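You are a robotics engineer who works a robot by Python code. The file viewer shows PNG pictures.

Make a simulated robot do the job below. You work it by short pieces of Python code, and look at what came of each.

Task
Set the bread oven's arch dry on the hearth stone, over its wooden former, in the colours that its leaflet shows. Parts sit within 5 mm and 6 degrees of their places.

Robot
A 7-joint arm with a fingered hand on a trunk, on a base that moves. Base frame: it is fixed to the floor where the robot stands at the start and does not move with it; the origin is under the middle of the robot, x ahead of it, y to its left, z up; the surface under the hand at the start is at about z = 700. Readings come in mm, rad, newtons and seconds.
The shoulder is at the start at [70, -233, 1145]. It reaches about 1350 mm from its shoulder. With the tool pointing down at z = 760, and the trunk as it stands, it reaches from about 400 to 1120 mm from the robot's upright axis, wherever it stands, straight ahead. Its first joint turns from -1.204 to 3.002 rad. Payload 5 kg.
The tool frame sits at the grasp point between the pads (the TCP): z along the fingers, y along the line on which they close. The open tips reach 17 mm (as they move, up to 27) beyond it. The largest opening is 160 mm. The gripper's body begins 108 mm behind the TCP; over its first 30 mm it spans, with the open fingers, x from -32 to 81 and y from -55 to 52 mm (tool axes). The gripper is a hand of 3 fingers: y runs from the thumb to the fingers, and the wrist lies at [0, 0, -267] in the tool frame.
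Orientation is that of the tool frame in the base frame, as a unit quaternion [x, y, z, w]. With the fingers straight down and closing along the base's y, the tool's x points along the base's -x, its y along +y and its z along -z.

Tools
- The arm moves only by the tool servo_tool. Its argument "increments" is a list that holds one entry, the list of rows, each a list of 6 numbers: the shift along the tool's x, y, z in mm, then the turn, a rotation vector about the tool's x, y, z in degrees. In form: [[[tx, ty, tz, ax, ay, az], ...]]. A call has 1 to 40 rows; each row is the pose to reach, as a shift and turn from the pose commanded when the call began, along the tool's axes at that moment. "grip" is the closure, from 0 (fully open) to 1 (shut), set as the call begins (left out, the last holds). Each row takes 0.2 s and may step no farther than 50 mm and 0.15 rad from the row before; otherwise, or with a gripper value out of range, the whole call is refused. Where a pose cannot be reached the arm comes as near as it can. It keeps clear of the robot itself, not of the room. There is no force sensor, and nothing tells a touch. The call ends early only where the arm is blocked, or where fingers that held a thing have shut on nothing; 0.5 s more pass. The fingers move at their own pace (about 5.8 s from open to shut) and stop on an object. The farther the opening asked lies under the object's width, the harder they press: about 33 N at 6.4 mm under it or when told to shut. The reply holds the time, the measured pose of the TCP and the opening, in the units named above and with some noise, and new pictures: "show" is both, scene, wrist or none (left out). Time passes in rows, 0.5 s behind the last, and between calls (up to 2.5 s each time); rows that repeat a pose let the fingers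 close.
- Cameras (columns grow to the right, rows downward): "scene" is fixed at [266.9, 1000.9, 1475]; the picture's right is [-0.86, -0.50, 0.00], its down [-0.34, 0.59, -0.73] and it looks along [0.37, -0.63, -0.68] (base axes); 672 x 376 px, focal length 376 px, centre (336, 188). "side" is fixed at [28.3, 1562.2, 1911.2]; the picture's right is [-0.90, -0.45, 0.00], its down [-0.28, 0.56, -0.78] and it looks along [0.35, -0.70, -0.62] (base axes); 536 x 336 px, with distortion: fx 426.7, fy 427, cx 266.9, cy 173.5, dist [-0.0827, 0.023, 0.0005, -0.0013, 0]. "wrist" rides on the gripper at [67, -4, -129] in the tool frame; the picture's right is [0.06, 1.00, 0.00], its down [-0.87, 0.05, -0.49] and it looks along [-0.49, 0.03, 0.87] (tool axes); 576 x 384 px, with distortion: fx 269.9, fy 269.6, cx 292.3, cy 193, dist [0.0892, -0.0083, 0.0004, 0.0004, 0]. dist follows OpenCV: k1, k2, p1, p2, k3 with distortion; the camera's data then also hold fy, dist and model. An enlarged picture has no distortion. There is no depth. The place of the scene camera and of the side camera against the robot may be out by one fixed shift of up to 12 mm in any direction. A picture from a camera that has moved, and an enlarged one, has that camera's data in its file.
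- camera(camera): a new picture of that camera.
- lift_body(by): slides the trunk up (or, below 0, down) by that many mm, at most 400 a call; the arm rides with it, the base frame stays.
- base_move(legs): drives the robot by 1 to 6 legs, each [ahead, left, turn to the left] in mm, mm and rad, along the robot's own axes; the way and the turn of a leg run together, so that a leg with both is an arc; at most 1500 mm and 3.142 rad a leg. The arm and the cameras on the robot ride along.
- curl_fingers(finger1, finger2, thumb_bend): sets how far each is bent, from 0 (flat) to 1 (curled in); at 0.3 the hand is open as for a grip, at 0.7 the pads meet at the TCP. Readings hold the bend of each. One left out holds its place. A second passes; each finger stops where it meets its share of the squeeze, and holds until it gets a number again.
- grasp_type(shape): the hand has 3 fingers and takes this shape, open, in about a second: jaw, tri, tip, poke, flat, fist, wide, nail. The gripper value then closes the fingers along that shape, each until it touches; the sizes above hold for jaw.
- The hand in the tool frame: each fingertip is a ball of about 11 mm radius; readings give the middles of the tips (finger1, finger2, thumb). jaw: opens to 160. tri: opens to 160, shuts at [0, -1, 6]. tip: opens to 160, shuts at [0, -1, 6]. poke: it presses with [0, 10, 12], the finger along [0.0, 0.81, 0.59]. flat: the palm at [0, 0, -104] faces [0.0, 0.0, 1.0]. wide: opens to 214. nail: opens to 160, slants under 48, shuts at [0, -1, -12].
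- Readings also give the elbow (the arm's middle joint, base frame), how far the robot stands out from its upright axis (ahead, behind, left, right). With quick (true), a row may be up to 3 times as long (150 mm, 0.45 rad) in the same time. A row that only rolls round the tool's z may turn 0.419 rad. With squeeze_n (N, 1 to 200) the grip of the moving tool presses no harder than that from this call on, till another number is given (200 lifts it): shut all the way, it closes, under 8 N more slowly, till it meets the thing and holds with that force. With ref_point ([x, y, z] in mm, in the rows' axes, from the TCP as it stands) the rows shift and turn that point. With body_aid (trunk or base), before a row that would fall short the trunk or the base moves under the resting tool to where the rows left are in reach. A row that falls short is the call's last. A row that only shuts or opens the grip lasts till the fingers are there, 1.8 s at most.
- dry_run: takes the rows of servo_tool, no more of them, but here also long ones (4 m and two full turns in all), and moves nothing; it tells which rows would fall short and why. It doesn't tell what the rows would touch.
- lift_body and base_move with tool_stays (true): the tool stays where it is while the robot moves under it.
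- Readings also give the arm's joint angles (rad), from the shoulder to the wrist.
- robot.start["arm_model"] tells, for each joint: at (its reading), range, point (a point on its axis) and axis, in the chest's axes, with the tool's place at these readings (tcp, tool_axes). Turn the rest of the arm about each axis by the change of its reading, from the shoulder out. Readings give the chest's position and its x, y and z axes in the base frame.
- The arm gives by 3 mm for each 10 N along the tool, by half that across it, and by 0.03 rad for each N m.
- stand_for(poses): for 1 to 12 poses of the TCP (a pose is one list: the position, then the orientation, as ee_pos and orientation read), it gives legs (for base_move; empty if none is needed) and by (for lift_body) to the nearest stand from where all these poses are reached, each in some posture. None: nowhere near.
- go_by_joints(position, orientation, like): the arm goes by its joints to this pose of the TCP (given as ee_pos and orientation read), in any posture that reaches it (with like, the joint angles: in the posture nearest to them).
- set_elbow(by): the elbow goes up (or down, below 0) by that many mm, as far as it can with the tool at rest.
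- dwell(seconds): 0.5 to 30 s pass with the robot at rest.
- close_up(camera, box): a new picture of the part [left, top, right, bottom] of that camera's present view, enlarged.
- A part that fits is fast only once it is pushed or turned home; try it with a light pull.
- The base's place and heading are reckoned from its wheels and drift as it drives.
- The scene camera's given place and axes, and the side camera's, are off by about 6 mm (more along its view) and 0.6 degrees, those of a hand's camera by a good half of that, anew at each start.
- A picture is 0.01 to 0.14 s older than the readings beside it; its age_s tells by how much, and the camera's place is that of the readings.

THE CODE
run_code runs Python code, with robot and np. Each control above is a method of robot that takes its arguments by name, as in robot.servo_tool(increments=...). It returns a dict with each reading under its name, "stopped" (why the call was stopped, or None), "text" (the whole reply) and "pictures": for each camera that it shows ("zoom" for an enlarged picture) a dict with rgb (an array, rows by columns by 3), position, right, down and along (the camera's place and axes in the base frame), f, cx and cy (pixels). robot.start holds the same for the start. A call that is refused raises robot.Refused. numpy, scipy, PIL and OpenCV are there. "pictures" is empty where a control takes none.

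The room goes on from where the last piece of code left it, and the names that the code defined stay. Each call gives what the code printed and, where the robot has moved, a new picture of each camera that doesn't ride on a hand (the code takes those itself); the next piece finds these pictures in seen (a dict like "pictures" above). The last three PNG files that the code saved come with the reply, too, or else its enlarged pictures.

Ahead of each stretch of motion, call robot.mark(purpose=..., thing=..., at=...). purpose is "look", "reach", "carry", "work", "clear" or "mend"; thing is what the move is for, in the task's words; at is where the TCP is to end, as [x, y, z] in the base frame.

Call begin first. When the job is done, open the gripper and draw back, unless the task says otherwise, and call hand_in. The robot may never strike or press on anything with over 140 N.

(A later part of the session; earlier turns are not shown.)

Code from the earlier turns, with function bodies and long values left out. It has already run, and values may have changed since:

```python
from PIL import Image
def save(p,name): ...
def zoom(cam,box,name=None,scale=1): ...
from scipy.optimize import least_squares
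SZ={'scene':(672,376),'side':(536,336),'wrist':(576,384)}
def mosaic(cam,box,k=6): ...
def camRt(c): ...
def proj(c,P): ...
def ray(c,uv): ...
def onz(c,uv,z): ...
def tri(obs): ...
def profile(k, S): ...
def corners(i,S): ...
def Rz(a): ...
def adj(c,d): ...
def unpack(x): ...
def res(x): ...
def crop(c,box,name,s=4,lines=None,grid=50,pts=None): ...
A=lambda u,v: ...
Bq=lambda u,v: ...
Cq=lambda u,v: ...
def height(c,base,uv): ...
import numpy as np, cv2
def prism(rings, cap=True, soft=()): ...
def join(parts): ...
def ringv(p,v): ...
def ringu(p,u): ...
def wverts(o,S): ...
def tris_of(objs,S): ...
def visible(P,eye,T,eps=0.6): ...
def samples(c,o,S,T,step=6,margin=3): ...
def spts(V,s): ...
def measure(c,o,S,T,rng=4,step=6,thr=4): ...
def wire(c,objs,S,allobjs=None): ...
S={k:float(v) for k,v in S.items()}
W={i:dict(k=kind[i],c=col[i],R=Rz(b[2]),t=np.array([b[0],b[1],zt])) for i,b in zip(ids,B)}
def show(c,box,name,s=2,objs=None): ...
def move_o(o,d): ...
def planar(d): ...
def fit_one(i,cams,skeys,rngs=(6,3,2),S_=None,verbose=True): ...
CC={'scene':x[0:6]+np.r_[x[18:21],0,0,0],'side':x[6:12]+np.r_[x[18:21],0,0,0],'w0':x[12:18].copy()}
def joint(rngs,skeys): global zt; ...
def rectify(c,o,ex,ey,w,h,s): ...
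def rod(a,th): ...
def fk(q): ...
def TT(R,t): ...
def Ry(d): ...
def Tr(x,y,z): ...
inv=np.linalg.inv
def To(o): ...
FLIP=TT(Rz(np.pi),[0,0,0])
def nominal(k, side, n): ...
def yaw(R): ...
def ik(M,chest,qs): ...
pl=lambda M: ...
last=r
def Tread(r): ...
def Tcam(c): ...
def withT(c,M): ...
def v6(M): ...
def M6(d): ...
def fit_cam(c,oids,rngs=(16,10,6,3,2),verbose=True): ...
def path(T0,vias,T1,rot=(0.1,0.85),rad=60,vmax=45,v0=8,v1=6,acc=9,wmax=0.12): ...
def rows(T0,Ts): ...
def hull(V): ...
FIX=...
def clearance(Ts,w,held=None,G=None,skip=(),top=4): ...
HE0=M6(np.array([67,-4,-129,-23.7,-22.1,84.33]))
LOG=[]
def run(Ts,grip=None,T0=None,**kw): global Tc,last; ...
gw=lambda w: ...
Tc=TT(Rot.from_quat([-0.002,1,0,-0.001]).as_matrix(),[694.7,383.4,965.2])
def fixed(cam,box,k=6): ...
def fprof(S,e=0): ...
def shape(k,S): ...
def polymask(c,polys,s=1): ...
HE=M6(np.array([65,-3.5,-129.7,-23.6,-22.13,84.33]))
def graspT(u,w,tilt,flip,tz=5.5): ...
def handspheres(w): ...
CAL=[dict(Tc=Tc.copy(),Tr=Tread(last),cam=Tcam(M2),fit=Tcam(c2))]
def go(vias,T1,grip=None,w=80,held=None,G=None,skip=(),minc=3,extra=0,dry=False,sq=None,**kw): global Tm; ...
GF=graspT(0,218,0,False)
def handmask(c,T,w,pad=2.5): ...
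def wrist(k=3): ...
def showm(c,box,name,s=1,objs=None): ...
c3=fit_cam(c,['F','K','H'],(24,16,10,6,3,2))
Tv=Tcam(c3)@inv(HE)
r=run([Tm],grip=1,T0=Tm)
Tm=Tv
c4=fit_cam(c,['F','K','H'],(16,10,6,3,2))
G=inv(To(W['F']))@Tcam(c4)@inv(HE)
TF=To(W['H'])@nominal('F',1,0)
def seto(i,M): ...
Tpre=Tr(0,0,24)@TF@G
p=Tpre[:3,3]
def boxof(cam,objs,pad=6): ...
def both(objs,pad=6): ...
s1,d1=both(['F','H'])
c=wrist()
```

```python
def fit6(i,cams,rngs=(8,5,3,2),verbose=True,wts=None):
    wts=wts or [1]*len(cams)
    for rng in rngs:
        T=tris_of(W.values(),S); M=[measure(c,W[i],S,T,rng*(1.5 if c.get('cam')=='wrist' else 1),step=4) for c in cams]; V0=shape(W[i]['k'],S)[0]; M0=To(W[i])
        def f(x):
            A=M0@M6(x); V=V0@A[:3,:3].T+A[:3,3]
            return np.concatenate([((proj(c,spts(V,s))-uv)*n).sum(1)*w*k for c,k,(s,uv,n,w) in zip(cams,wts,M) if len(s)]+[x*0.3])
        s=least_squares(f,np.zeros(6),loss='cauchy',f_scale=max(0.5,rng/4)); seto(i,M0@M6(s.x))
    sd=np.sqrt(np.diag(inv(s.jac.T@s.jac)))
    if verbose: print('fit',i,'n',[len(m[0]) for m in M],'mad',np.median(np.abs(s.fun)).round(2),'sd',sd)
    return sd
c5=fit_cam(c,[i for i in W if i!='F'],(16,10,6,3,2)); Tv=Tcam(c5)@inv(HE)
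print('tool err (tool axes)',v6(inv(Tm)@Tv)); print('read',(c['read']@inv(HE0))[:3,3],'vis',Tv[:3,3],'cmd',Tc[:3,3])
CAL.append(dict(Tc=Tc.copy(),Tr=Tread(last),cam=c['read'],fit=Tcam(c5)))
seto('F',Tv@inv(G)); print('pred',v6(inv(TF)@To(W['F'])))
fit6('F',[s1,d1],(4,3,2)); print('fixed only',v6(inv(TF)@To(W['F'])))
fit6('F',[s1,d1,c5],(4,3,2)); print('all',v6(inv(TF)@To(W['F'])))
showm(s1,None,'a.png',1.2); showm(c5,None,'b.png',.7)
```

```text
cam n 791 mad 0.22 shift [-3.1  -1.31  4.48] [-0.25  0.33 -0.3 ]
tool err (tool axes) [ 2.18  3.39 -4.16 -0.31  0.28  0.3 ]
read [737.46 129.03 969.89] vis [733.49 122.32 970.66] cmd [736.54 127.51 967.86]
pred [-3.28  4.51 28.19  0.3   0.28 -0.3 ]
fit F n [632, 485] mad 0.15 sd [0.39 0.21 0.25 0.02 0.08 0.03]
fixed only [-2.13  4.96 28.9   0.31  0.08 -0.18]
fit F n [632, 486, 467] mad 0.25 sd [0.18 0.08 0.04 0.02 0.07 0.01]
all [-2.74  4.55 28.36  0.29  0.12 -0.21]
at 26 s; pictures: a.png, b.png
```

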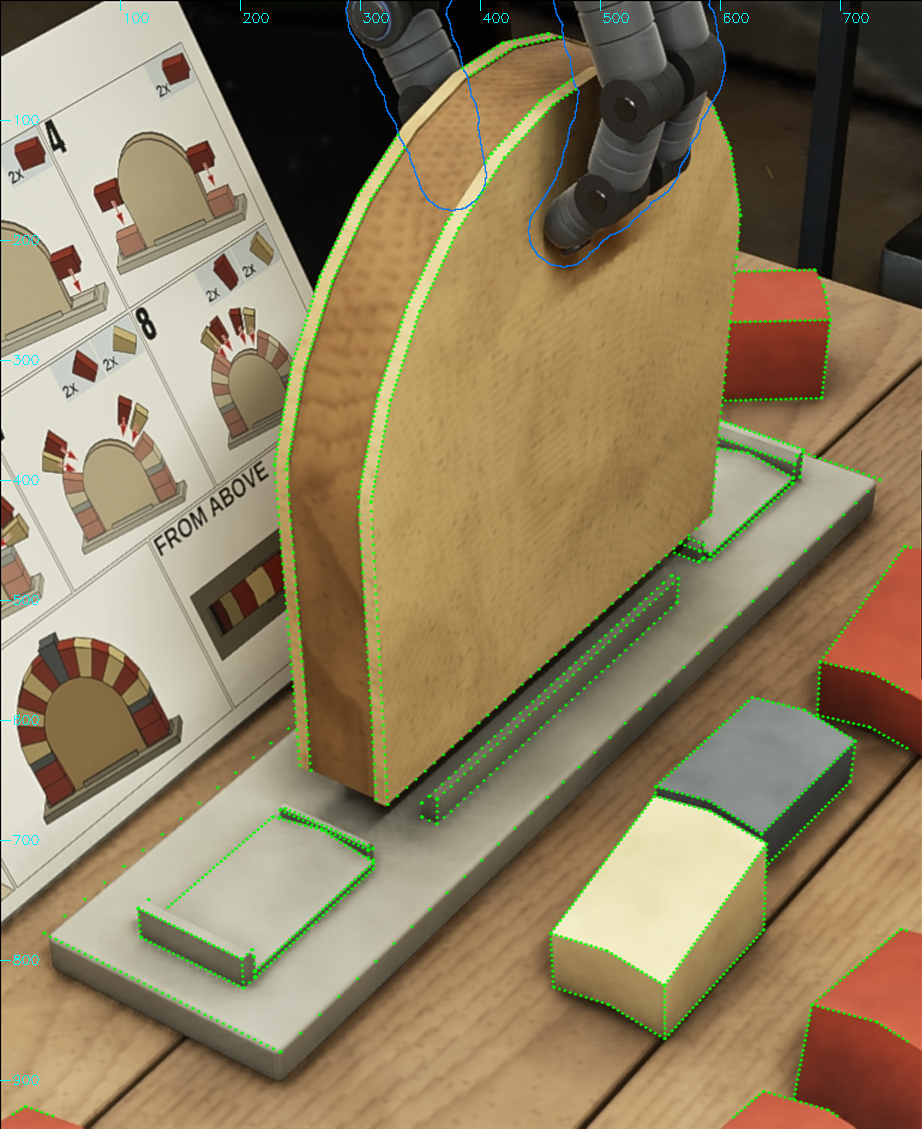

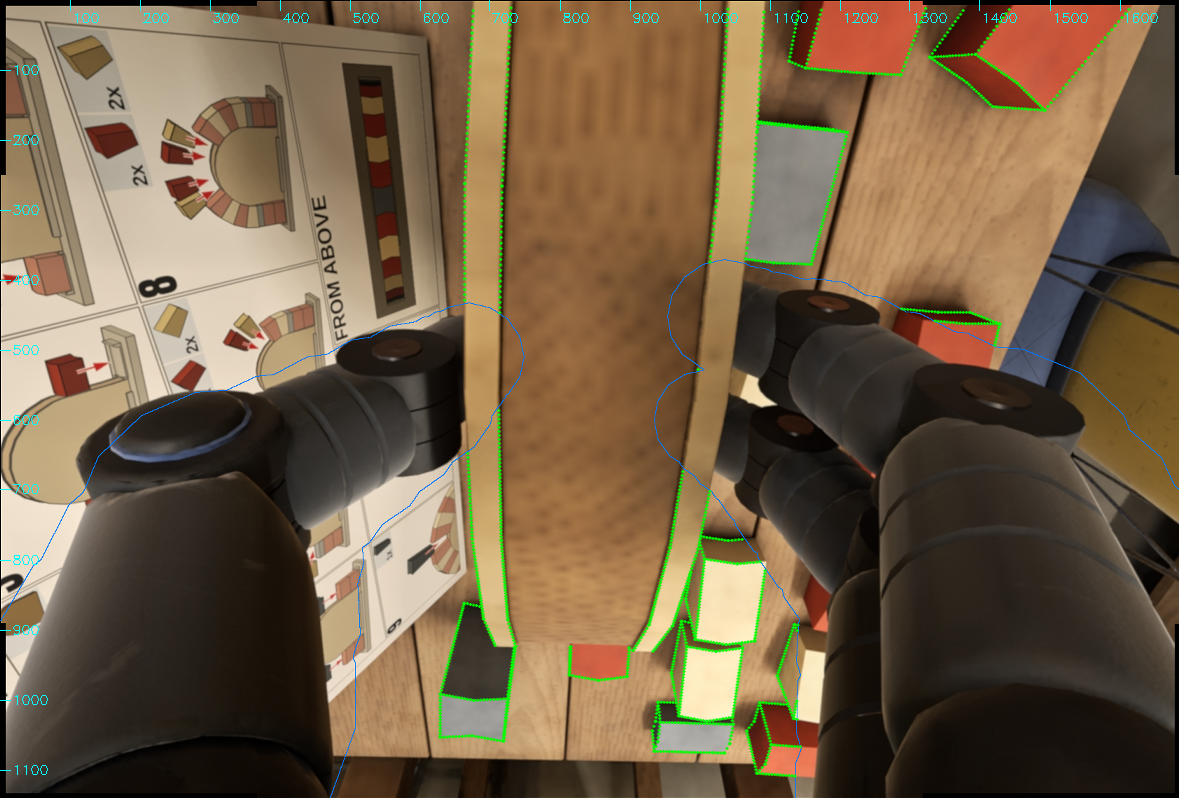

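```python
Tm=Tv; G=inv(To(W['F']))@Tm; T1=Tr(0,0,-0.7)@TF@G
go([T1[:3,3]+[0,0,20]],T1,held='F',G=G,w=46,minc=-30,rad=5,vmax=5,v0=3,v1=2,acc=2,rot=(0,0.3))
seto('F',Tm@inv(G))
s1,d1=both(['F','H']); c=wrist(); c5=fit_cam(c,[i for i in W if i!='F'],(10,6,3,2)); Tv=Tcam(c5)@inv(HE); print('tool err (tool axes)',v6(inv(Tm)@Tv))
seto('F',Tv@inv(G)); print('pred',v6(inv(TF)@To(W['F'])))
fit6('F',[s1,d1],(4,3,2)); print('fixed only',v6(inv(TF)@To(W['F'])))
fit6('F',[s1,d1,c5],(4,3,2)); print('all',v6(inv(TF)@To(W['F'])))
_=zoom('scene',[295,140,375,185],'a.png',2)
```

```text
clear [(('part', 'H'), -16.7, 6), (('part', 'table'), 18.9, 6), (('part', 1), 65.8, 3), (('part', 8), 71.1, 0)]
t 27.9 rows 7 stop None pos [739.2, 130.4, 942.1] read-cmd [-1.    0.95  3.3 ] [-0.02 -0.15 -0.21] w 39.8 
   tips [[15.3, 30.2, 6.3], [-14.8, 29.6, 5.8], [0.4, -32.8, 4.8]] q [ 1.78  0.84 -2.18  1.79 -1.11  0.04 -0.56] chest [7.8, 486.2, 1435.4]
cam n 872 mad 0.22 shift [0.01 0.04 1.38] [ 0.18 -0.06 -0.19]
tool err (tool axes) [-0.47 -0.31 -1.59  0.04 -0.19  0.19]
pred [ 1.19 -0.49  0.89 -0.04 -0.19 -0.19]
fit F n [590, 450] mad 0.14 sd [0.61 0.37 0.28 0.05 0.14 0.03]
fixed only [ 0.58  1.13  1.44  0.23  0.16 -0.13]
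fit F n [587, 449, 464] mad 0.21 sd [0.26 0.14 0.04 0.03 0.11 0.01]
all [-0.27  0.56  0.75  0.22  0.19 -0.16]
at 28 s; pictures: scene, side, a.png
```

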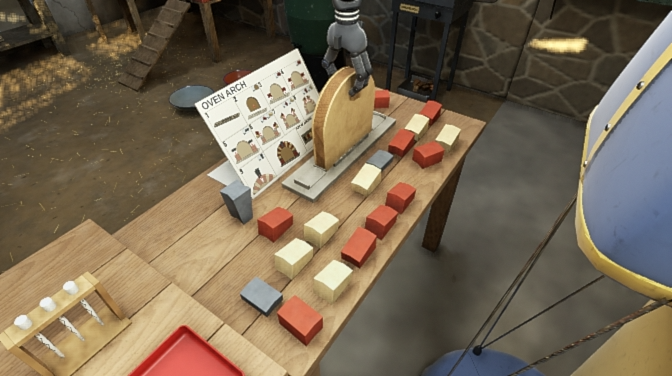

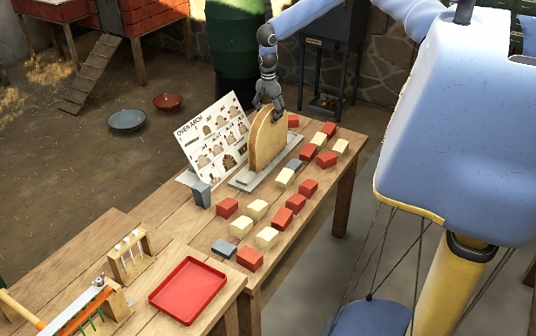

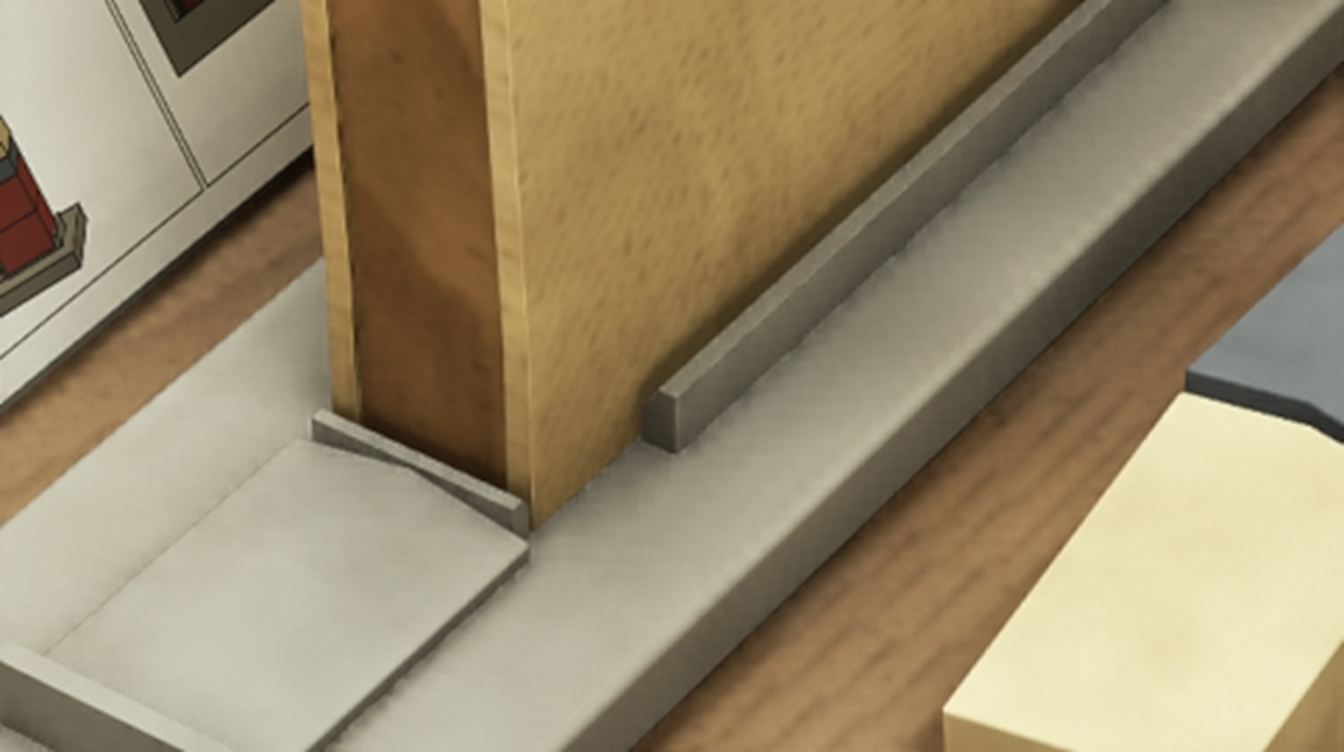

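```python
CAL.append(dict(Tc=Tc.copy(),Tr=Tread(last),cam=c['read'],fit=Tcam(c5)))
Tm=Tr(0,0,-1)@Tv
W[18]['R']=W[18]['R']@Rz(np.pi); W[17]['R']=W[17]['R']@Rz(np.pi)
PLAN=[(2,-1,0,10),(7,1,0,24),(18,1,1,17),(1,-1,1,8),(8,-1,0,2),(17,1,0,6),(15,1,0,0),(9,-1,0,0),(12,-1,1,7),(16,1,1,7),(14,1,2,14),(6,-1,2,16),(3,-1,3,22),(11,1,3,21),(13,1,4,28),(4,-1,4,30),(5,-1,5,36),(10,1,5,36),('K',1,0,0)]
def Gof(i,sd,tilt):
    k=W[i]['k']; u,w={'P':(0,26),'I':(0,15),'K':(0,78),'W':(5,24)}[k]; return graspT(u,w,tilt,sd<0)
Wsave={i:dict(W[i]) for i in W}; ch=np.array(last['chest position'])
for i,sd,n,tl in PLAN:
    G=Gof(i,sd,tl); Tg=To(W[i])@G; Tt=To(W['H'])@nominal(W[i]['k'],sd,n)
    q,e,m=ik(Tg,ch,np.array(last['joint angles'])); a=clearance([Tr(0,0,z)@Tg for z in (50,25,0)],76,skip=(i,),top=2)
    seto(i,Tt); q2,e2,m2=ik(Tt@G,ch,np.array(last['joint angles'])); b=clearance([Tt@G],70,skip=(i,),top=3)
    print(i,[(x[0][1],x[1]) for x in a],round(e,1),m.min().round(2),q[6].round(2),'| set',[(x[0][1],x[1]) for x in b],round(e2,1),m2.min().round(2))
W=Wsave
```

```text
2 [('table', 12.6), ('H', 17.1)] 0.0 0.61 -0.46 | set [('H', 7.0), ('F', 21.1), ('table', 35.5)] 0.0 0.46
7 [(5, -1.4), ('table', 9.1)] 0.0 0.2 0.06 | set [('H', 3.8), ('F', 21.2), ('table', 32.0)] 0.0 0.21
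18 [(15, 3.5), ('table', 10.8)] 0.0 0.22 -1.07 | set [(7, 14.7), ('F', 19.3), ('H', 49.2)] 0.0 0.26
1 [('table', 13.1), ('H', 17.0)] 0.0 0.4 -1.69 | set [(2, 17.0), ('F', 19.2), (5, 48.4)] 0.0 0.41
8 [('H', 0.8), ('table', 3.7)] 0.0 0.43 -0.72 | set [(1, 8.1), ('F', 17.2), (2, 54.8)] 0.0 0.35
17 [(14, 0.8), ('table', 2.6)] 0.0 0.32 -1.56 | set [(18, 8.1), ('F', 17.0), (7, 53.8)] 0.0 0.32
15 [(14, 11.7), ('table', 13.2)] 0.0 0.35 0.16 | set [(17, 16.9), ('F', 19.5), (18, 40.5)] 0.0 0.35
9 [(10, 8.5), ('table', 13.2)] 0.0 0.38 -0.49 | set [(8, 16.9), ('F', 20.1), (1, 40.5)] 0.0 0.31
12 [('table', 11.4), (13, 13.9)] 0.0 0.41 -0.13 | set [(9, 14.9), ('F', 21.5), (8, 57.9)] 0.0 0.25
16 [('K', -5.2), (13, 2.0)] 0.0 0.32 -0.22 | set [(15, 14.9), ('F', 20.9), (17, 57.9)] 0.0 0.38
14 [('table', 9.6), (13, 54.2)] 0.0 0.25 0.07 | set [(16, 13.2), ('F', 21.1), (15, 59.5)] 0.0 0.4
6 [('table', 9.1), (4, 11.8)] 0.0 0.69 -1.26 | set [(12, 12.7), ('F', 21.8), (9, 59.0)] 0.0 0.2
3 [('table', 7.6), (4, 55.0)] 0.0 0.57 -1.49 | set [(6, 11.2), ('F', 22.2), (12, 57.5)] 0.0 0.16
11 [('table', 7.8), (13, 29.6)] 0.0 0.24 0.29 | set [(14, 11.5), ('F', 21.6), (16, 57.7)] 0.0 0.43
13 [('table', 6.2), ('H', 73.0)] 0.0 0.18 0.12 | set [(11, 9.8), ('F', 22.4), (14, 55.9)] 0.0 0.45
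4 [('table', 5.7), ('H', 17.3)] 0.0 0.66 -1.36 | set [(3, 9.4), ('F', 23.0), (6, 55.5)] 0.0 0.14
5 [('table', 4.4), ('H', 17.4)] 0.0 0.79 -1.22 | set [(4, 8.1), ('F', 23.8), (13, 31.6)] 0.0 0.06
10 [('table', 4.4), ('H', 115.4)] 0.0 0.07 0.34 | set [(13, 8.1), (5, 11.8), ('F', 23.6)] 0.0 0.47
K [('leaflet', 45.4), ('table', 67.2)] 0.0 0.35 -0.35 | set [(10, 8.1), (5, 8.1), (13, 55.0)] 0.0 0.25
at 28 s; pictures: none, as the robot has not moved
```

```python
from scipy.spatial import cKDTree
_surf={}
def surf(k):
    if k not in _surf:
        T=tris_of([dict(k=k,R=np.eye(3),t=np.zeros(3))],S); P=[]
        for a,b,c in T:
            n=int(max(np.linalg.norm(b-a),np.linalg.norm(c-a),np.linalg.norm(c-b))/2.5)+2; i,j=np.meshgrid(np.arange(n+1),np.arange(n+1)); m=i+j<=n
            P.append(a+np.outer(i[m]/n,b-a)+np.outer(j[m]/n,c-a))
        _surf[k]=(cKDTree(np.concatenate(P)),hull(shape(k,S)[0]))
    return _surf[k]
def clearance(Ts,w,held=None,G=None,skip=(),top=4):
    out={}; sets=[('hand',handspheres(w))]
    if held is not None:
        V,E,F=shape(W[held]['k'],S); Pp=np.concatenate([[V[a]+(V[b]-V[a])*t for t in np.linspace(0,1,6)] for a,b in E]); Gi=inv(G)
        sets.append(('part',np.c_[Pp@Gi[:3,:3].T+Gi[:3,3],np.zeros(len(Pp))]))
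    for nm,s in sets:
        P=np.array([s[:,:3]@M[:3,:3].T+M[:3,3] for M in Ts])
        for i,e in FIX.items():
            d=((P@e[:,:3].T+e[:,3]).max(2)-s[:,3]).min(1); out[nm,i]=(d.min(),int(d.argmin()))
        for i in W:
            if i==held or i in skip or (nm,i) in skip: continue
            tr,e=surf(W[i]['k']); L=(P-W[i]['t'])@W[i]['R']; d=(L@e[:,:3].T+e[:,3]).max(2); m=(d-s[:,3]<40)&((d>0)|(i=='H'))
            if m.any(): d[m]=np.maximum(d[m],tr.query(L[m])[0]-0.5)
            d=(d-s[:,3]).min(1); out[nm,i]=(d.min(),int(d.argmin()))
    return [(k,round(float(v[0]),1),v[1]) for k,v in sorted(out.items(),key=lambda kv:kv[1][0])[:top]]
for i,turn,sd,tl in [(2,1,1,24),(1,1,1,24),(1,0,-1,8),(7,1,-1,10),(7,1,-1,18),(18,0,1,17),(18,1,1,17),(18,0,-1,8),(17,0,1,6),(17,1,1,6),(8,0,-1,2)]:
    Tg=To(W[i])@(FLIP if turn else np.eye(4))@Gof(i,sd,tl); q,e,m=ik(Tg,ch,np.array(last['joint angles']))
    print(i,turn,sd,tl,[(x[0][1],x[1]) for x in clearance([Tr(0,0,z)@Tg for z in (50,25,10,0)],70,skip=(i,),top=3)],round(e,1),m.min().round(2),q[6].round(2))
```

```text
2 1 1 24 [('table', 9.1), ('H', 11.9), (1, 48.9)] 0.0 0.17 -0.51
1 1 1 24 [('table', 9.1), ('leaflet', 11.0), ('H', 13.5)] 0.0 0.36 -1.42
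1 0 -1 8 [('table', 13.1), ('H', 22.8), (2, 33.4)] 0.0 0.4 -1.69
7 1 -1 10 [(5, 9.8), ('table', 12.6), (6, 40.1)] 0.0 0.53 -0.58
7 1 -1 18 [('table', 10.6), (5, 11.1), (6, 40.2)] 0.0 0.54 -0.69
18 0 1 17 [(15, 6.8), ('table', 10.8), ('table2', 26.6)] 0.0 0.22 -1.07
18 1 1 17 [(15, 10.1), ('table', 10.8), ('table2', 26.6)] 0.0 0.36 1.66
18 0 -1 8 [(15, 12.3), ('table', 13.1), ('table2', 24.1)] 0.0 0.28 1.93
17 0 1 6 [('table', 2.6), (14, 5.2), ('table2', 27.8)] 0.0 0.32 -1.56
17 1 1 6 [('table', 2.6), (14, 8.1), ('table2', 25.7)] 0.0 0.33 1.48
8 0 -1 2 [('table', 3.7), ('H', 4.5), ('F', 20.7)] 0.0 0.43 -0.72
at 28 s; pictures: none, as the robot has not moved
```

```python
for i in (2,7,17,18): W[i]['R']=W[i]['R']@Rz(np.pi)
def tocmd(Ts): return [TT(M[:3,:3]@Tm[:3,:3].T@Tc[:3,:3],Tc[:3,3]+M[:3,3]-Tm[:3,3]) for M in Ts]
def run(Ts,grip=None,**kw):
    global Tc,Tm,last
    Cs=tocmd(Ts); a=dict(increments=rows(Tc,Cs),show='wrist',**kw)
    if grip is not None: a['grip']=float(grip)
    r=robot.servo_tool(**a); Tc=Cs[-1]; Tm=Ts[-1].copy(); last=r
    LOG.append(dict(Tc=Tc.copy(),Tr=Tread(r),cam=Tcam(r['pictures']['wrist']),q=r['joint angles'],tips=r['fingertips'],w=r['gripper_width'],ch=r['chest position']))
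    print('t',r['t'],'rows',len(Ts),'pos',r['ee_pos'],'read-cmd',(Tread(r)[:3,3]-Tc[:3,3]).round(1),v6(Tread(r)@inv(Tc))[3:],'w',r['gripper_width'],'q',np.array(r['joint angles']),'cz',r['chest position'][2])
    if r['stopped']: print(r['text']); raise RuntimeError('stopped')
    return r
def go(vias,T1,grip=None,w=70,held=None,G=None,skip=(),minc=3,dry=False,sq=None,**kw):
    Ts=path(Tm,vias,T1,**kw); cl=clearance(Ts,w,held,G,skip,top=3); print('clear',[(k[0][0],k[1],a,b) for k,a,b in cl])
    d=robot.dry_run(increments=rows(Tc,tocmd(Ts)))['text']
    if not d.startswith('every row is in reach'): print(d); assert dry,'reach'
    if dry: print('rows',len(Ts)); return Ts
    assert cl[0][1]>=minc,'clearance'
    return run(Ts,grip,**({} if sq is None else dict(squeeze_n=sq)))
NAME={'P':'red pier brick','I':'grey impost brick','K':'grey keystone'}
def name(i): return NAME.get(W[i]['k']) or {'r':'red','c':'cream'}[W[i]['c']]+' arch brick'
def mark(p,thing,M): robot.mark(purpose=p,thing=thing,at=[round(float(v),1) for v in tocmd([M])[0][:3,3]])
def hp(u,v,z): return (To(W['H'])@[u,v,z+S['HH'],1])[:3]
def release(thing,w=66):
    mark('clear',thing,Tm); run([Tm],gw(w))
J={}
def reach(i,sd,n,tl,vias,w=70,up=58,**kw):
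    J.clear(); J.update(i=i,sd=sd,n=n,tl=tl,G0=Gof(i,sd,tl),w=w); Tg=To(W[i])@J['G0']
    if not kw.get('dry'): mark('reach',name(i),Tg)
    return go(vias,Tr(0,0,up)@Tg,grip=gw(w),w=w,**kw)
release('wooden former',70)
p=(To(W[2])@Gof(2,1,24))[:3,3]
reach(2,1,0,24,[hp(-70,0,265),hp(-260,0,240)],rad=[40,100],rot=(0.42,0.95),vmax=38)
```

```text
t 29.1 rows 1 pos [739.5, 129.4, 940.8] read-cmd [-0.7 -0.   2. ] [ 0.14 -0.16 -0.21] w 69.8 q [ 1.78  0.83 -2.18  1.79 -1.1   0.04 -0.56] cz 1435.1
clear [('h', 'F', 11.5, 2), ('h', 2, 24.8, 16), ('h', 'H', 55.8, 16)]
t 32.9 rows 17 pos [775.7, -199.8, 786.9] read-cmd [-0.8  0.4  0.3] [0.29 0.19 0.09] w 69.6 q [ 1.41  0.65 -2.25  0.76 -1.32  0.29 -0.41] cz 1436.3
at 33 s; pictures: scene, side
```

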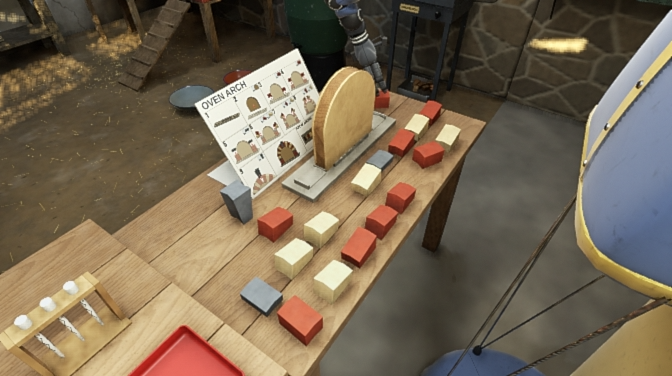

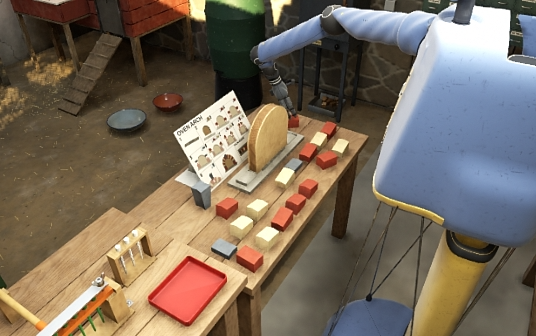

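```python
def locate(excl=(),rngs=(24,16,10,6,3,2),log=True):
    global Tm
    c=wrist(); c5=fit_cam(c,[i for i in W if i not in excl],rngs); Tv=Tcam(c5)@inv(HE); e=v6(inv(Tm)@Tv)
    print('tool err',e,'cmd-vis',Tc[:3,3]-Tv[:3,3])
    if log: CAL.append(dict(Tc=Tc.copy(),Tr=Tread(last),cam=c['read'],fit=Tcam(c5)))
    return c5,Tv,e
c5,Tv,e=locate(excl=('F',)); showm(c5,None,'b.png',.7)
s1,d1=both(['F','H',2]); seto('F',TF); o,_=fit_one('F',[s1,d1,c5],[],rngs=(3,2,2)); print(v6(inv(TF)@To(o)))
o2,_=fit_one('F',[s1,d1,c5],['FH','Fz','Fr'],rngs=(3,2,2)); print(v6(inv(TF)@To(o2)))
fit6('F',[s1,d1,c5],(3,2)); print(v6(inv(TF)@To(W['F'])))
showm(s1,None,'a.png',1.2)
```

```text
cam n 479 mad 0.29 shift [ 1.48 -0.55 -2.65] [0.53 0.44 0.23]
tool err [-1.71  0.5   2.09 -0.53  0.09 -0.49] cmd-vis [ 2.4   3.93 -0.78]
F F [738.47 124.28 720.26] 84.75 {} n 824 mad 0.23
[-1.15 -0.16  0.    0.    0.   -0.2 ]
F F [737.62 125.82 720.26] 84.81 {'FH': 124.56, 'Fz': 152.82, 'Fr': 140.7} n 826 mad 0.17
[ 0.32  0.82  0.    0.    0.   -0.14]
fit F n [653, 489, 0] mad 0.15 sd [0.59 0.34 0.27 0.05 0.14 0.03]
[ 0.33  0.99  1.4  -0.05  0.24 -0.15]
at 33 s; pictures: b.png, a.png
```

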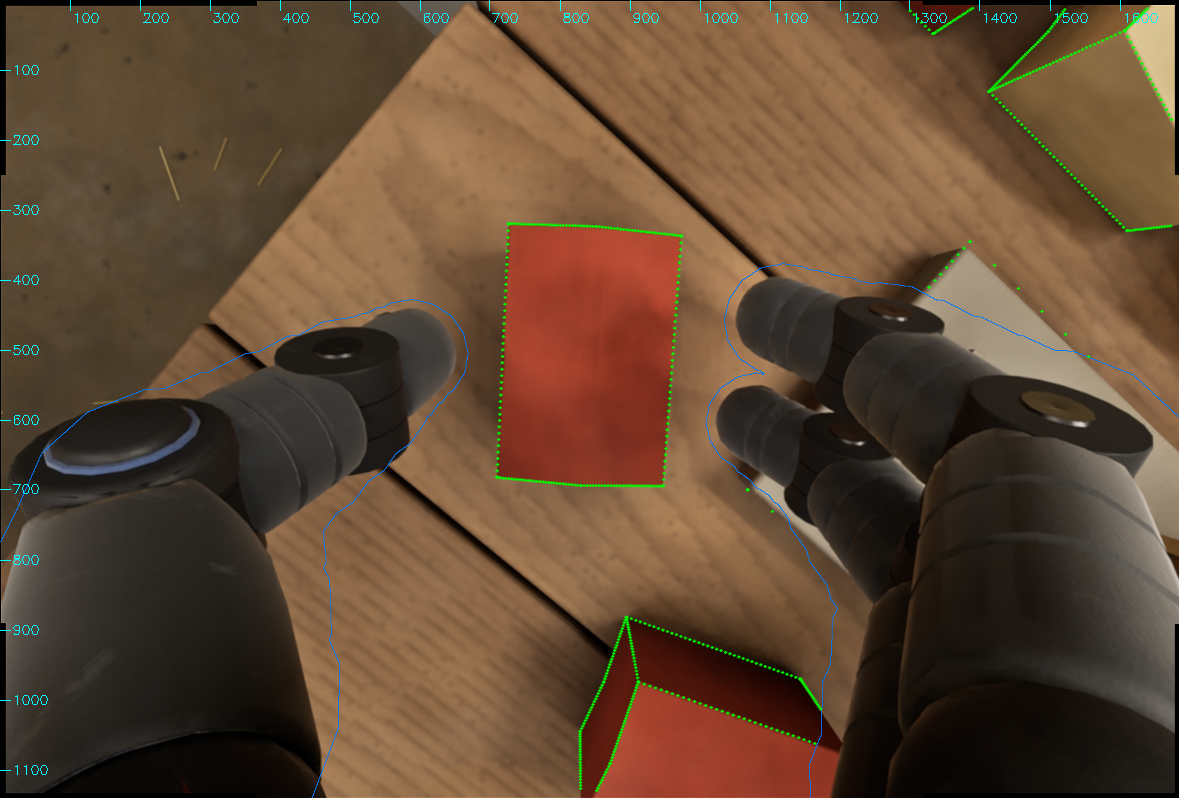

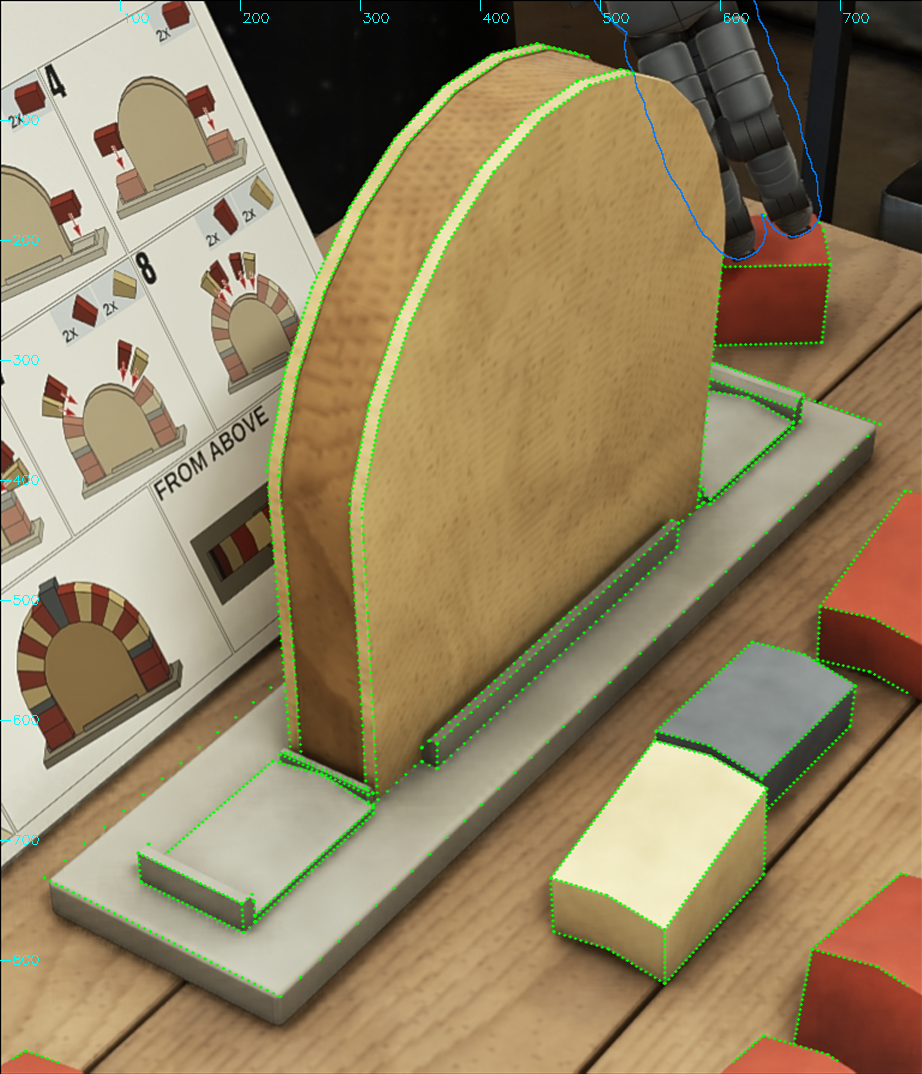

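```python
def adopt(Tv,k=0.6):
    global Tm
    d=v6(inv(Tm)@Tv); d[3:]*=k; Tm=Tm@M6(d)
def grasp(off=(0,0,0),minc=1.5):
    i=J['i']; Tg=To(W[i])@J['G0']@Tr(*off)
    go([Tg[:3,3]+[0,0,42]],Tg,w=J['w'],minc=minc,rad=10,vmax=16,v0=7,v1=5,acc=6,rot=(0,0.35))
    r=run([Tm],1); print(np.array(r['fingertips']).tolist()); assert 44<r['gripper_width']<57
    J['G']=inv(To(W[i]))@Tm
def target(): return To(W['H'])@nominal(W[J['i']]['k'],J['sd'],J['n'])
def carry(vias,off,**kw):
    i=J['i']; G=J['G']; Tt=J.get('Tt',target()); T1=Tt@Tr(*off)@G
    if not kw.get('dry'): mark('carry',name(i),Tt@G)
    a=dict(held=i,G=G,w=50,vmax=38,v0=6,v1=5,acc=7); a.update(kw); r=go(vias,T1,**a)
    if not kw.get('dry'): seto(i,Tm@inv(G))
def upv(h): return Tm[:3,3]+[0,0,h]
def inspect(extra=(),pics=True):
    global s1,d1,c5,Tv
    i=J['i']; c5,Tv,e=locate(excl=(i,)); Tt=J.get('Tt',target())
    seto(i,Tv@inv(J['G'])); print('pred',v6(inv(Tt)@To(W[i])))
    s1,d1=both([i,*extra],10)
    fit6(i,[s1,d1,c5],(10,6,4,3,2)); print('all',v6(inv(Tt)@To(W[i])))
    if pics: panel(i)
def panel(i):
    ims=[]
    for c,sz in ((s1,330),(d1,240),(c5,1000)):
        q=proj(c,wverts(W[i],S).mean(0)); showm(c,np.array([q[0]-sz/2,q[1]-sz/2,q[0]+sz/2,q[1]+sz/2]).astype(int),'tmp.jpg',520/sz); ims.append(np.array(Image.open('tmp.jpg').resize((520,520))))
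    Image.fromarray(np.hstack(ims)).save('a.png')
adopt(Tv); grasp()
carry([upv(85),hp(-215,140,110),hp(235,140,110),hp(200,0,100)],(3,0,22),rad=[50,110,70,30],rot=(0.08,0.5))
inspect()
```

```text
clear [('h', 2, 8.1, 2), ('h', 'table', 9.1, 4), ('h', 'H', 11.9, 4)]
t 35.1 rows 5 pos [776.3, -199.7, 732.7] read-cmd [0.2 1.3 1.5] [0.24 0.12 0.34] w 69.6 q [ 1.32  0.59 -2.25  0.62 -1.27  0.32 -0.44] cz 1436.3
t 36.6 rows 1 pos [775.8, -200.0, 732.4] read-cmd [-0.3  1.   1.2] [0.21 0.23 0.33] w 48.6 q [ 1.32  0.59 -2.25  0.62 -1.27  0.32 -0.44] cz 1436.3
[[14.9, 35.2, 6.5], [-14.8, 35.1, 6.2], [0.0, -34.1, 3.9]]
clear [('p', 'F', 7.6, 27), ('p', 'table', 9.3, 0), ('p', 'H', 9.5, 27)]
t 43.4 rows 28 pos [755.6, 314.1, 777.6] read-cmd [-0.5  0.1  1.6] [0.14 0.13 0.  ] w 48.6 q [ 1.52  0.22 -2.26  1.45 -1.28 -0.08 -0.21] cz 1439.2
cam n 354 mad 0.34 shift [-1.15 -0.88  1.68] [-0.05 -0.4   0.44]
tool err [ 1.63  0.1  -1.09  0.54  0.02 -0.23] cmd-vis [ 2.6   4.96 -2.43]
pred [ 1.95 -0.13 23.67 -0.4   0.02  0.44]
fit 2 n [91, 61, 205] mad 0.26 sd [0.16 0.12 0.06 0.18 0.25 0.05]
all [ 2.48  0.21 22.64 -0.65 -0.03  0.28]
at 43 s; pictures: scene, side, a.png
```

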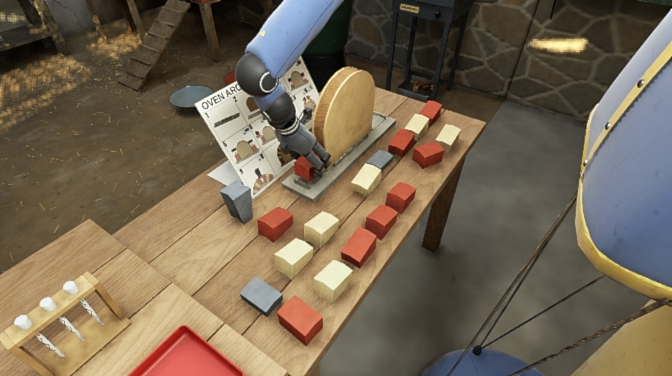

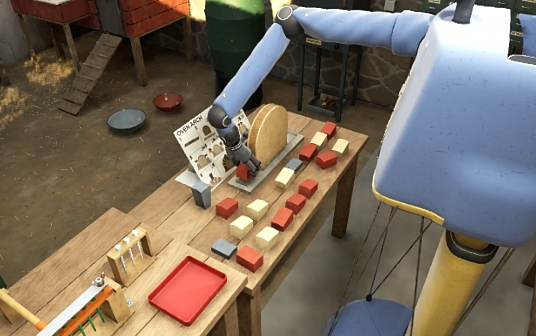

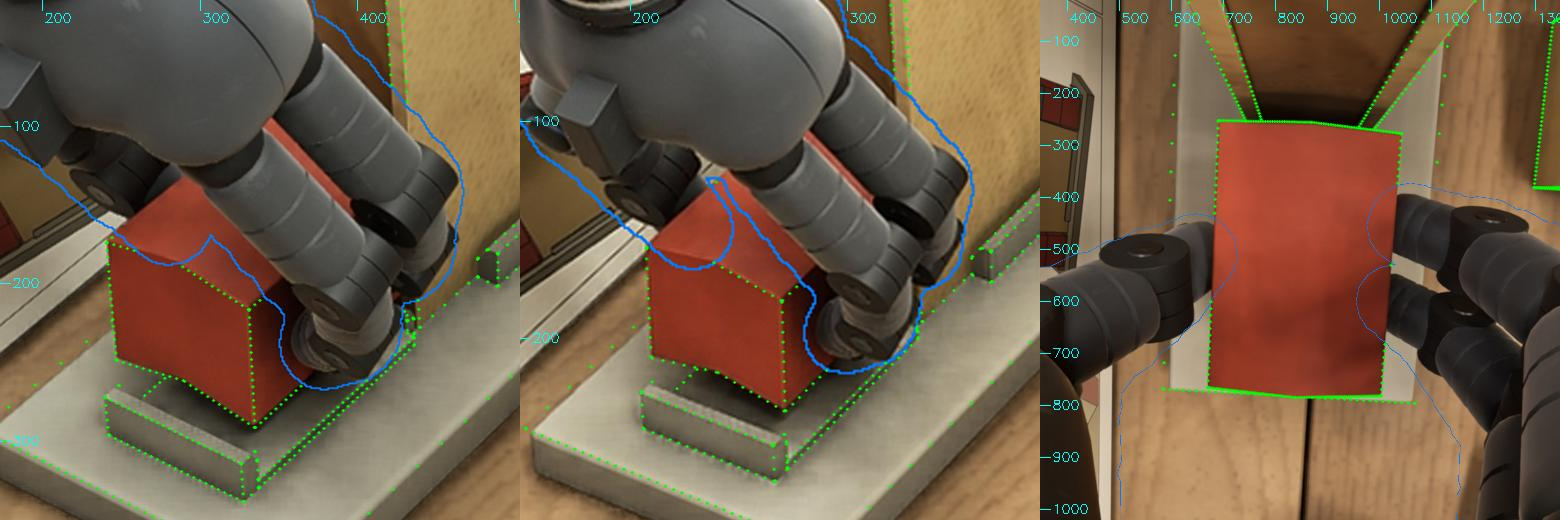

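```python
def lower(off=(0,0,-0.3),via=(0,0,14),**kw):
    i=J['i']; adopt(Tv,1); G=J['G']=inv(To(W[i]))@Tm; Tt=J.get('Tt',target()); T1=Tt@Tr(*off)@G
    e=v6(inv(Tt)@To(W[i])); assert np.abs(e[3:]).max()<8 and abs(e[1])<10
    vs=[(Tt@Tr(*v)@G)[:3,3] for v in (via if np.ndim(via)==2 else [via])]
    a=dict(held=i,G=G,w=50,minc=-3,rad=4,vmax=5,v0=4,v1=2,acc=2,rot=(0,0.35)); a.update(kw)
    go(vs,T1,**a); seto(i,Tm@inv(G))
lower(); inspect()
```

```text
clear [('p', 'H', -0.2, 5), ('p', 'F', 5.1, 2), ('h', 'H', 11.3, 5)]
t 44.7 rows 6 pos [755.5, 311.8, 755.6] read-cmd [-1.   0.3  2.5] [-0.12 -0.16 -0.04] w 48.6 q [ 1.49  0.21 -2.27  1.4  -1.26 -0.07 -0.23] cz 1439.3
cam n 266 mad 0.31 shift [-0.93  0.74  1.25] [-0.11 -0.1  -0.18]
tool err [ 0.13  0.7  -1.28  0.02  0.1   0.2 ] cmd-vis [ 3.26  4.5  -3.66]
pred [ 0.34  0.65  0.93 -0.11  0.1  -0.18]
fit 2 n [73, 45, 205] mad 0.14 sd [0.14 0.13 0.05 0.2  0.21 0.06]
all [ 0.52  0.66  1.1  -0.25 -0.14 -0.19]
at 45 s; pictures: scene, side, a.png
```

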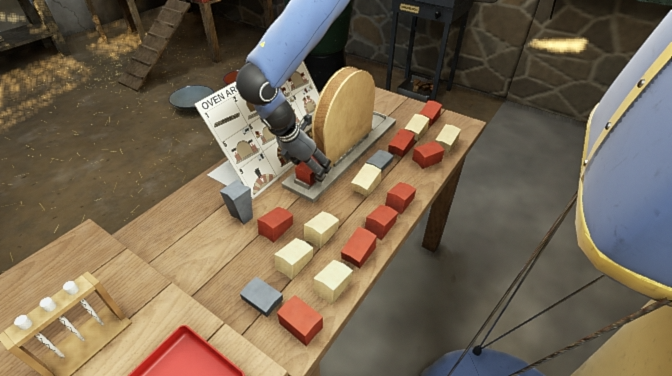

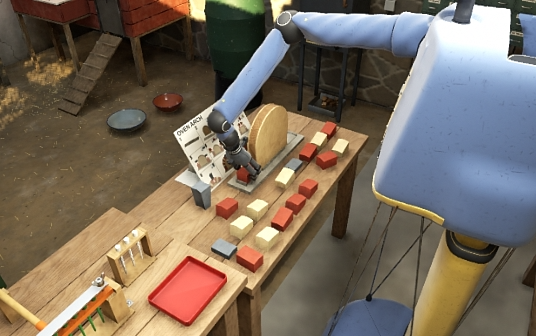

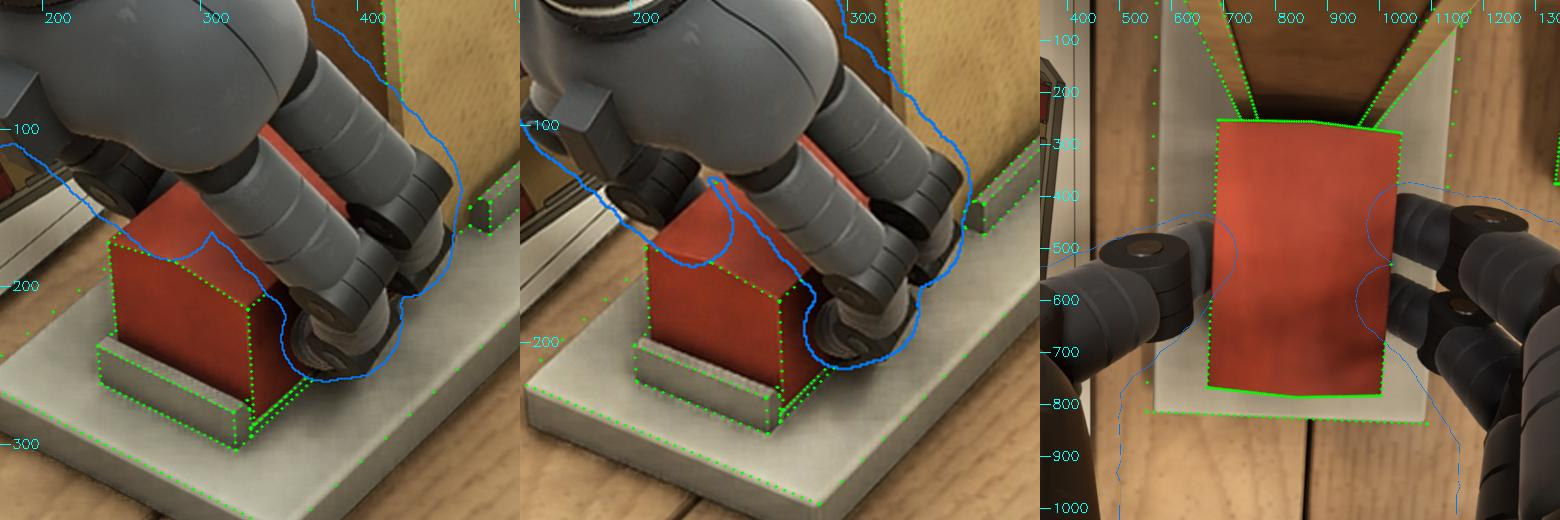

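```python
PLACED={}
def done():
    PLACED[J['i']]=(J['sd'],J['n']); release(name(J['i']),68)
def check(ids_,cams=None,pic=True):
    global s2,d2
    s2,d2=both(ids_,10)
    for i in ids_:
        fit6(i,[s2,d2]+(cams or []),(4,3,2)); print('  placed',i,v6(inv(To(W['H'])@nominal(W[i]['k'],*PLACED[i]))@To(W[i])))
    if pic: showm(s2,None,'a.png',min(1.5,1000/max(s2['rgb'].shape)))
done()
reach(7,-1,0,13,[hp(205,0,125),hp(190,170,135),hp(-60,243,110)],rad=[45,70,60],rot=(0.3,0.9))
c5,Tv,e=locate(); showm(c5,None,'b.png',.45); check([2])
```

```text
t 46.0 rows 1 pos [755.7, 310.9, 755.4] read-cmd [-0.8 -0.6  2.3] [-0.04 -0.09 -0.06] w 68.0 q [ 1.48  0.21 -2.27  1.4  -1.26 -0.07 -0.23] cz 1439.2
clear [('h', 2, 6.7, 0), ('h', 'H', 24.1, 0), ('h', 7, 27.2, 16)]
t 50.7 rows 17 pos [487.1, 37.0, 789.9] read-cmd [0.5 1.2 2.1] [0.09 0.24 0.05] w 69.5 q [ 1.42  1.37 -2.15  2.08 -0.72 -0.26 -0.49] cz 1436.0
cam n 1512 mad 0.36 shift [ 1.55 -0.16 -0.16] [ 0.27  0.65 -0.07]
tool err [-0.4  -0.16  0.36 -0.67  0.1   0.22] cmd-vis [ 2.22  4.64 -2.17]
fit 2 n [195, 127] mad 0.15 sd [0.75 0.59 0.75 0.15 0.17 0.18]
  placed 2 [-1.66 -0.73  0.14 -0.18  0.42 -0.87]
at 51 s; pictures: scene, side, b.png, a.png
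```

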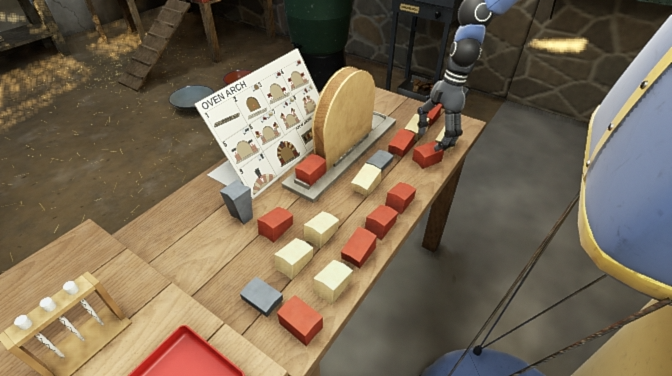

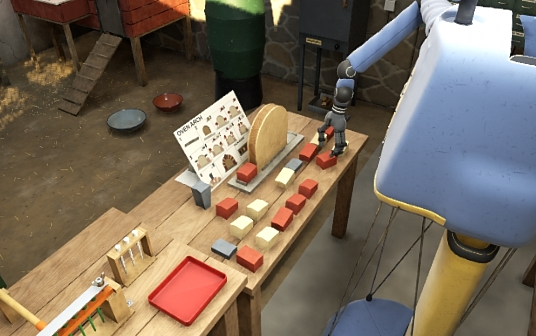

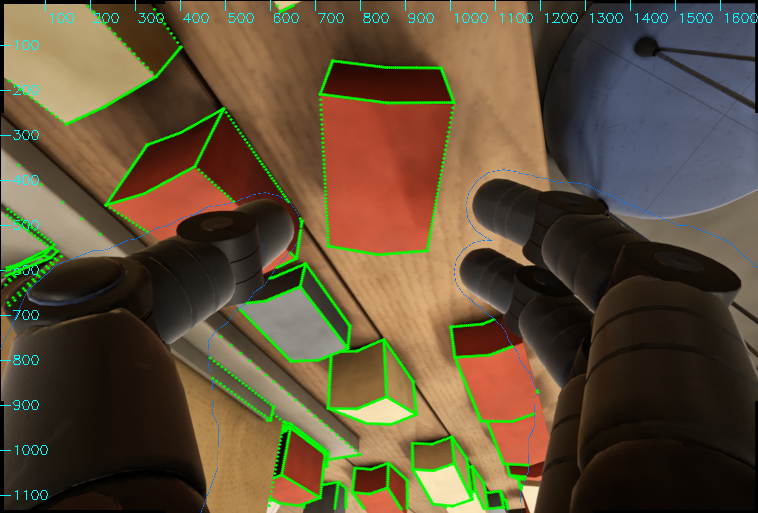

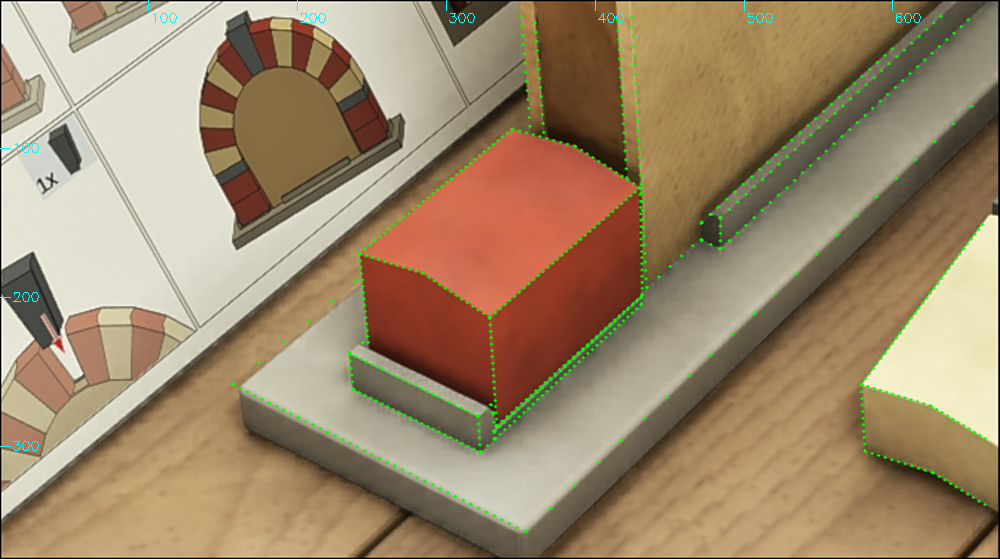

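```python
def fit6(i,cams,rngs=(8,5,3,2),verbose=True,prior=(.2,)*6):
    Mi=To(W[i]); prior=np.array(prior)
    for rng in rngs:
        T=tris_of(W.values(),S); M=[measure(c,W[i],S,T,rng*(1.5 if c.get('cam')=='wrist' else 0.7 if rng>4 else 1),step=4) for c in cams]; V0=shape(W[i]['k'],S)[0]; M0=To(W[i])
        def f(x):
            A=M0@M6(x); V=V0@A[:3,:3].T+A[:3,3]
            return np.concatenate([((proj(c,spts(V,s))-uv)*n).sum(1)*w for c,(s,uv,n,w) in zip(cams,M) if len(s)]+[v6(inv(Mi)@A)*prior/3]*9)
        s=least_squares(f,np.zeros(6),loss='cauchy',f_scale=max(0.5,rng/4)); seto(i,M0@M6(s.x))
    sd=np.sqrt(np.diag(inv(s.jac.T@s.jac)))
    if verbose: print('fit',i,'n',[len(m[0]) for m in M],'mad',np.median(np.abs(s.fun[:-54])).round(2),'sd',sd)
    return sd
def check(ids_,cams=None,pic=True):
    global s2,d2
    s2,d2=both(ids_,10)
    for i in ids_:
        fit6(i,[s2,d2]+(cams or []),(4,3,2),prior=(.3,1,2,1,1,.3)); print('  placed',i,v6(inv(To(W['H'])@nominal(W[i]['k'],*PLACED[i]))@To(W[i])))
    if pic: showm(s2,None,'a.png',min(1.2,1000/max(s2['rgb'].shape)))
seto(2,To(W['H'])@nominal('P',1,0)@Tr(0,0,1)); check([2],pic=False)
adopt(Tv); grasp()
carry([upv(85),hp(-220,120,110),hp(-203,0,100)],(3,0,22),rad=[50,70,35],rot=(0.15,0.75))
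inspect()
```

```text
fit 2 n [195, 128] mad 0.16 sd [0.49 0.37 0.46 0.15 0.15 0.17]
  placed 2 [-0.99 -0.28  0.75 -0.19  0.35 -0.81]
clear [('h', 7, 8.1, 2), ('h', 5, 10.3, 4), ('h', 'table', 11.8, 4)]
t 52.1 rows 5 pos [486.3, 37.1, 732.3] read-cmd [0.  1.6 2.2] [0.18 0.06 0.  ] w 69.5 q [ 1.26  1.32 -2.1   2.   -0.6  -0.28 -0.54] cz 1436.4
t 53.5 rows 1 pos [487.2, 36.3, 731.9] read-cmd [0.9 0.8 1.8] [0.18 0.06 0.  ] w 48.3 q [ 1.26  1.31 -2.11  2.   -0.6  -0.28 -0.54] cz 1436.3
[[15.1, 35.2, 6.1], [-14.6, 34.6, 6.1], [0.2, -34.8, 4.0]]
clear [('p', 'F', 8.9, 14), ('p', 'table', 8.9, 0), ('p', 'H', 9.5, 14)]
t 57.6 rows 15 pos [724.1, -51.7, 776.1] read-cmd [0.7 1.7 1.2] [-0.02 -0.17  0.13] w 48.6 q [ 1.41  1.07 -2.02  1.46 -0.87  0.17 -1.07] cz 1436.8
cam n 721 mad 0.37 shift [-0.4  -0.33 -0.85] [ 0.05 -0.35 -0.05]
tool err [ 0.37 -0.38  0.68  0.35 -0.08 -0.03] cmd-vis [ 1.86  4.89 -1.43]
pred [ 3.17  0.57 21.26  0.34  0.08 -0.05]
fit 7 n [63, 43, 320] mad 0.35 sd [0.07 0.07 0.06 0.11 0.05 0.06]
all [ 3.98  0.37 22.73  0.7  -0.08 -0.51]
at 58 s; pictures: scene, side, a.png
```

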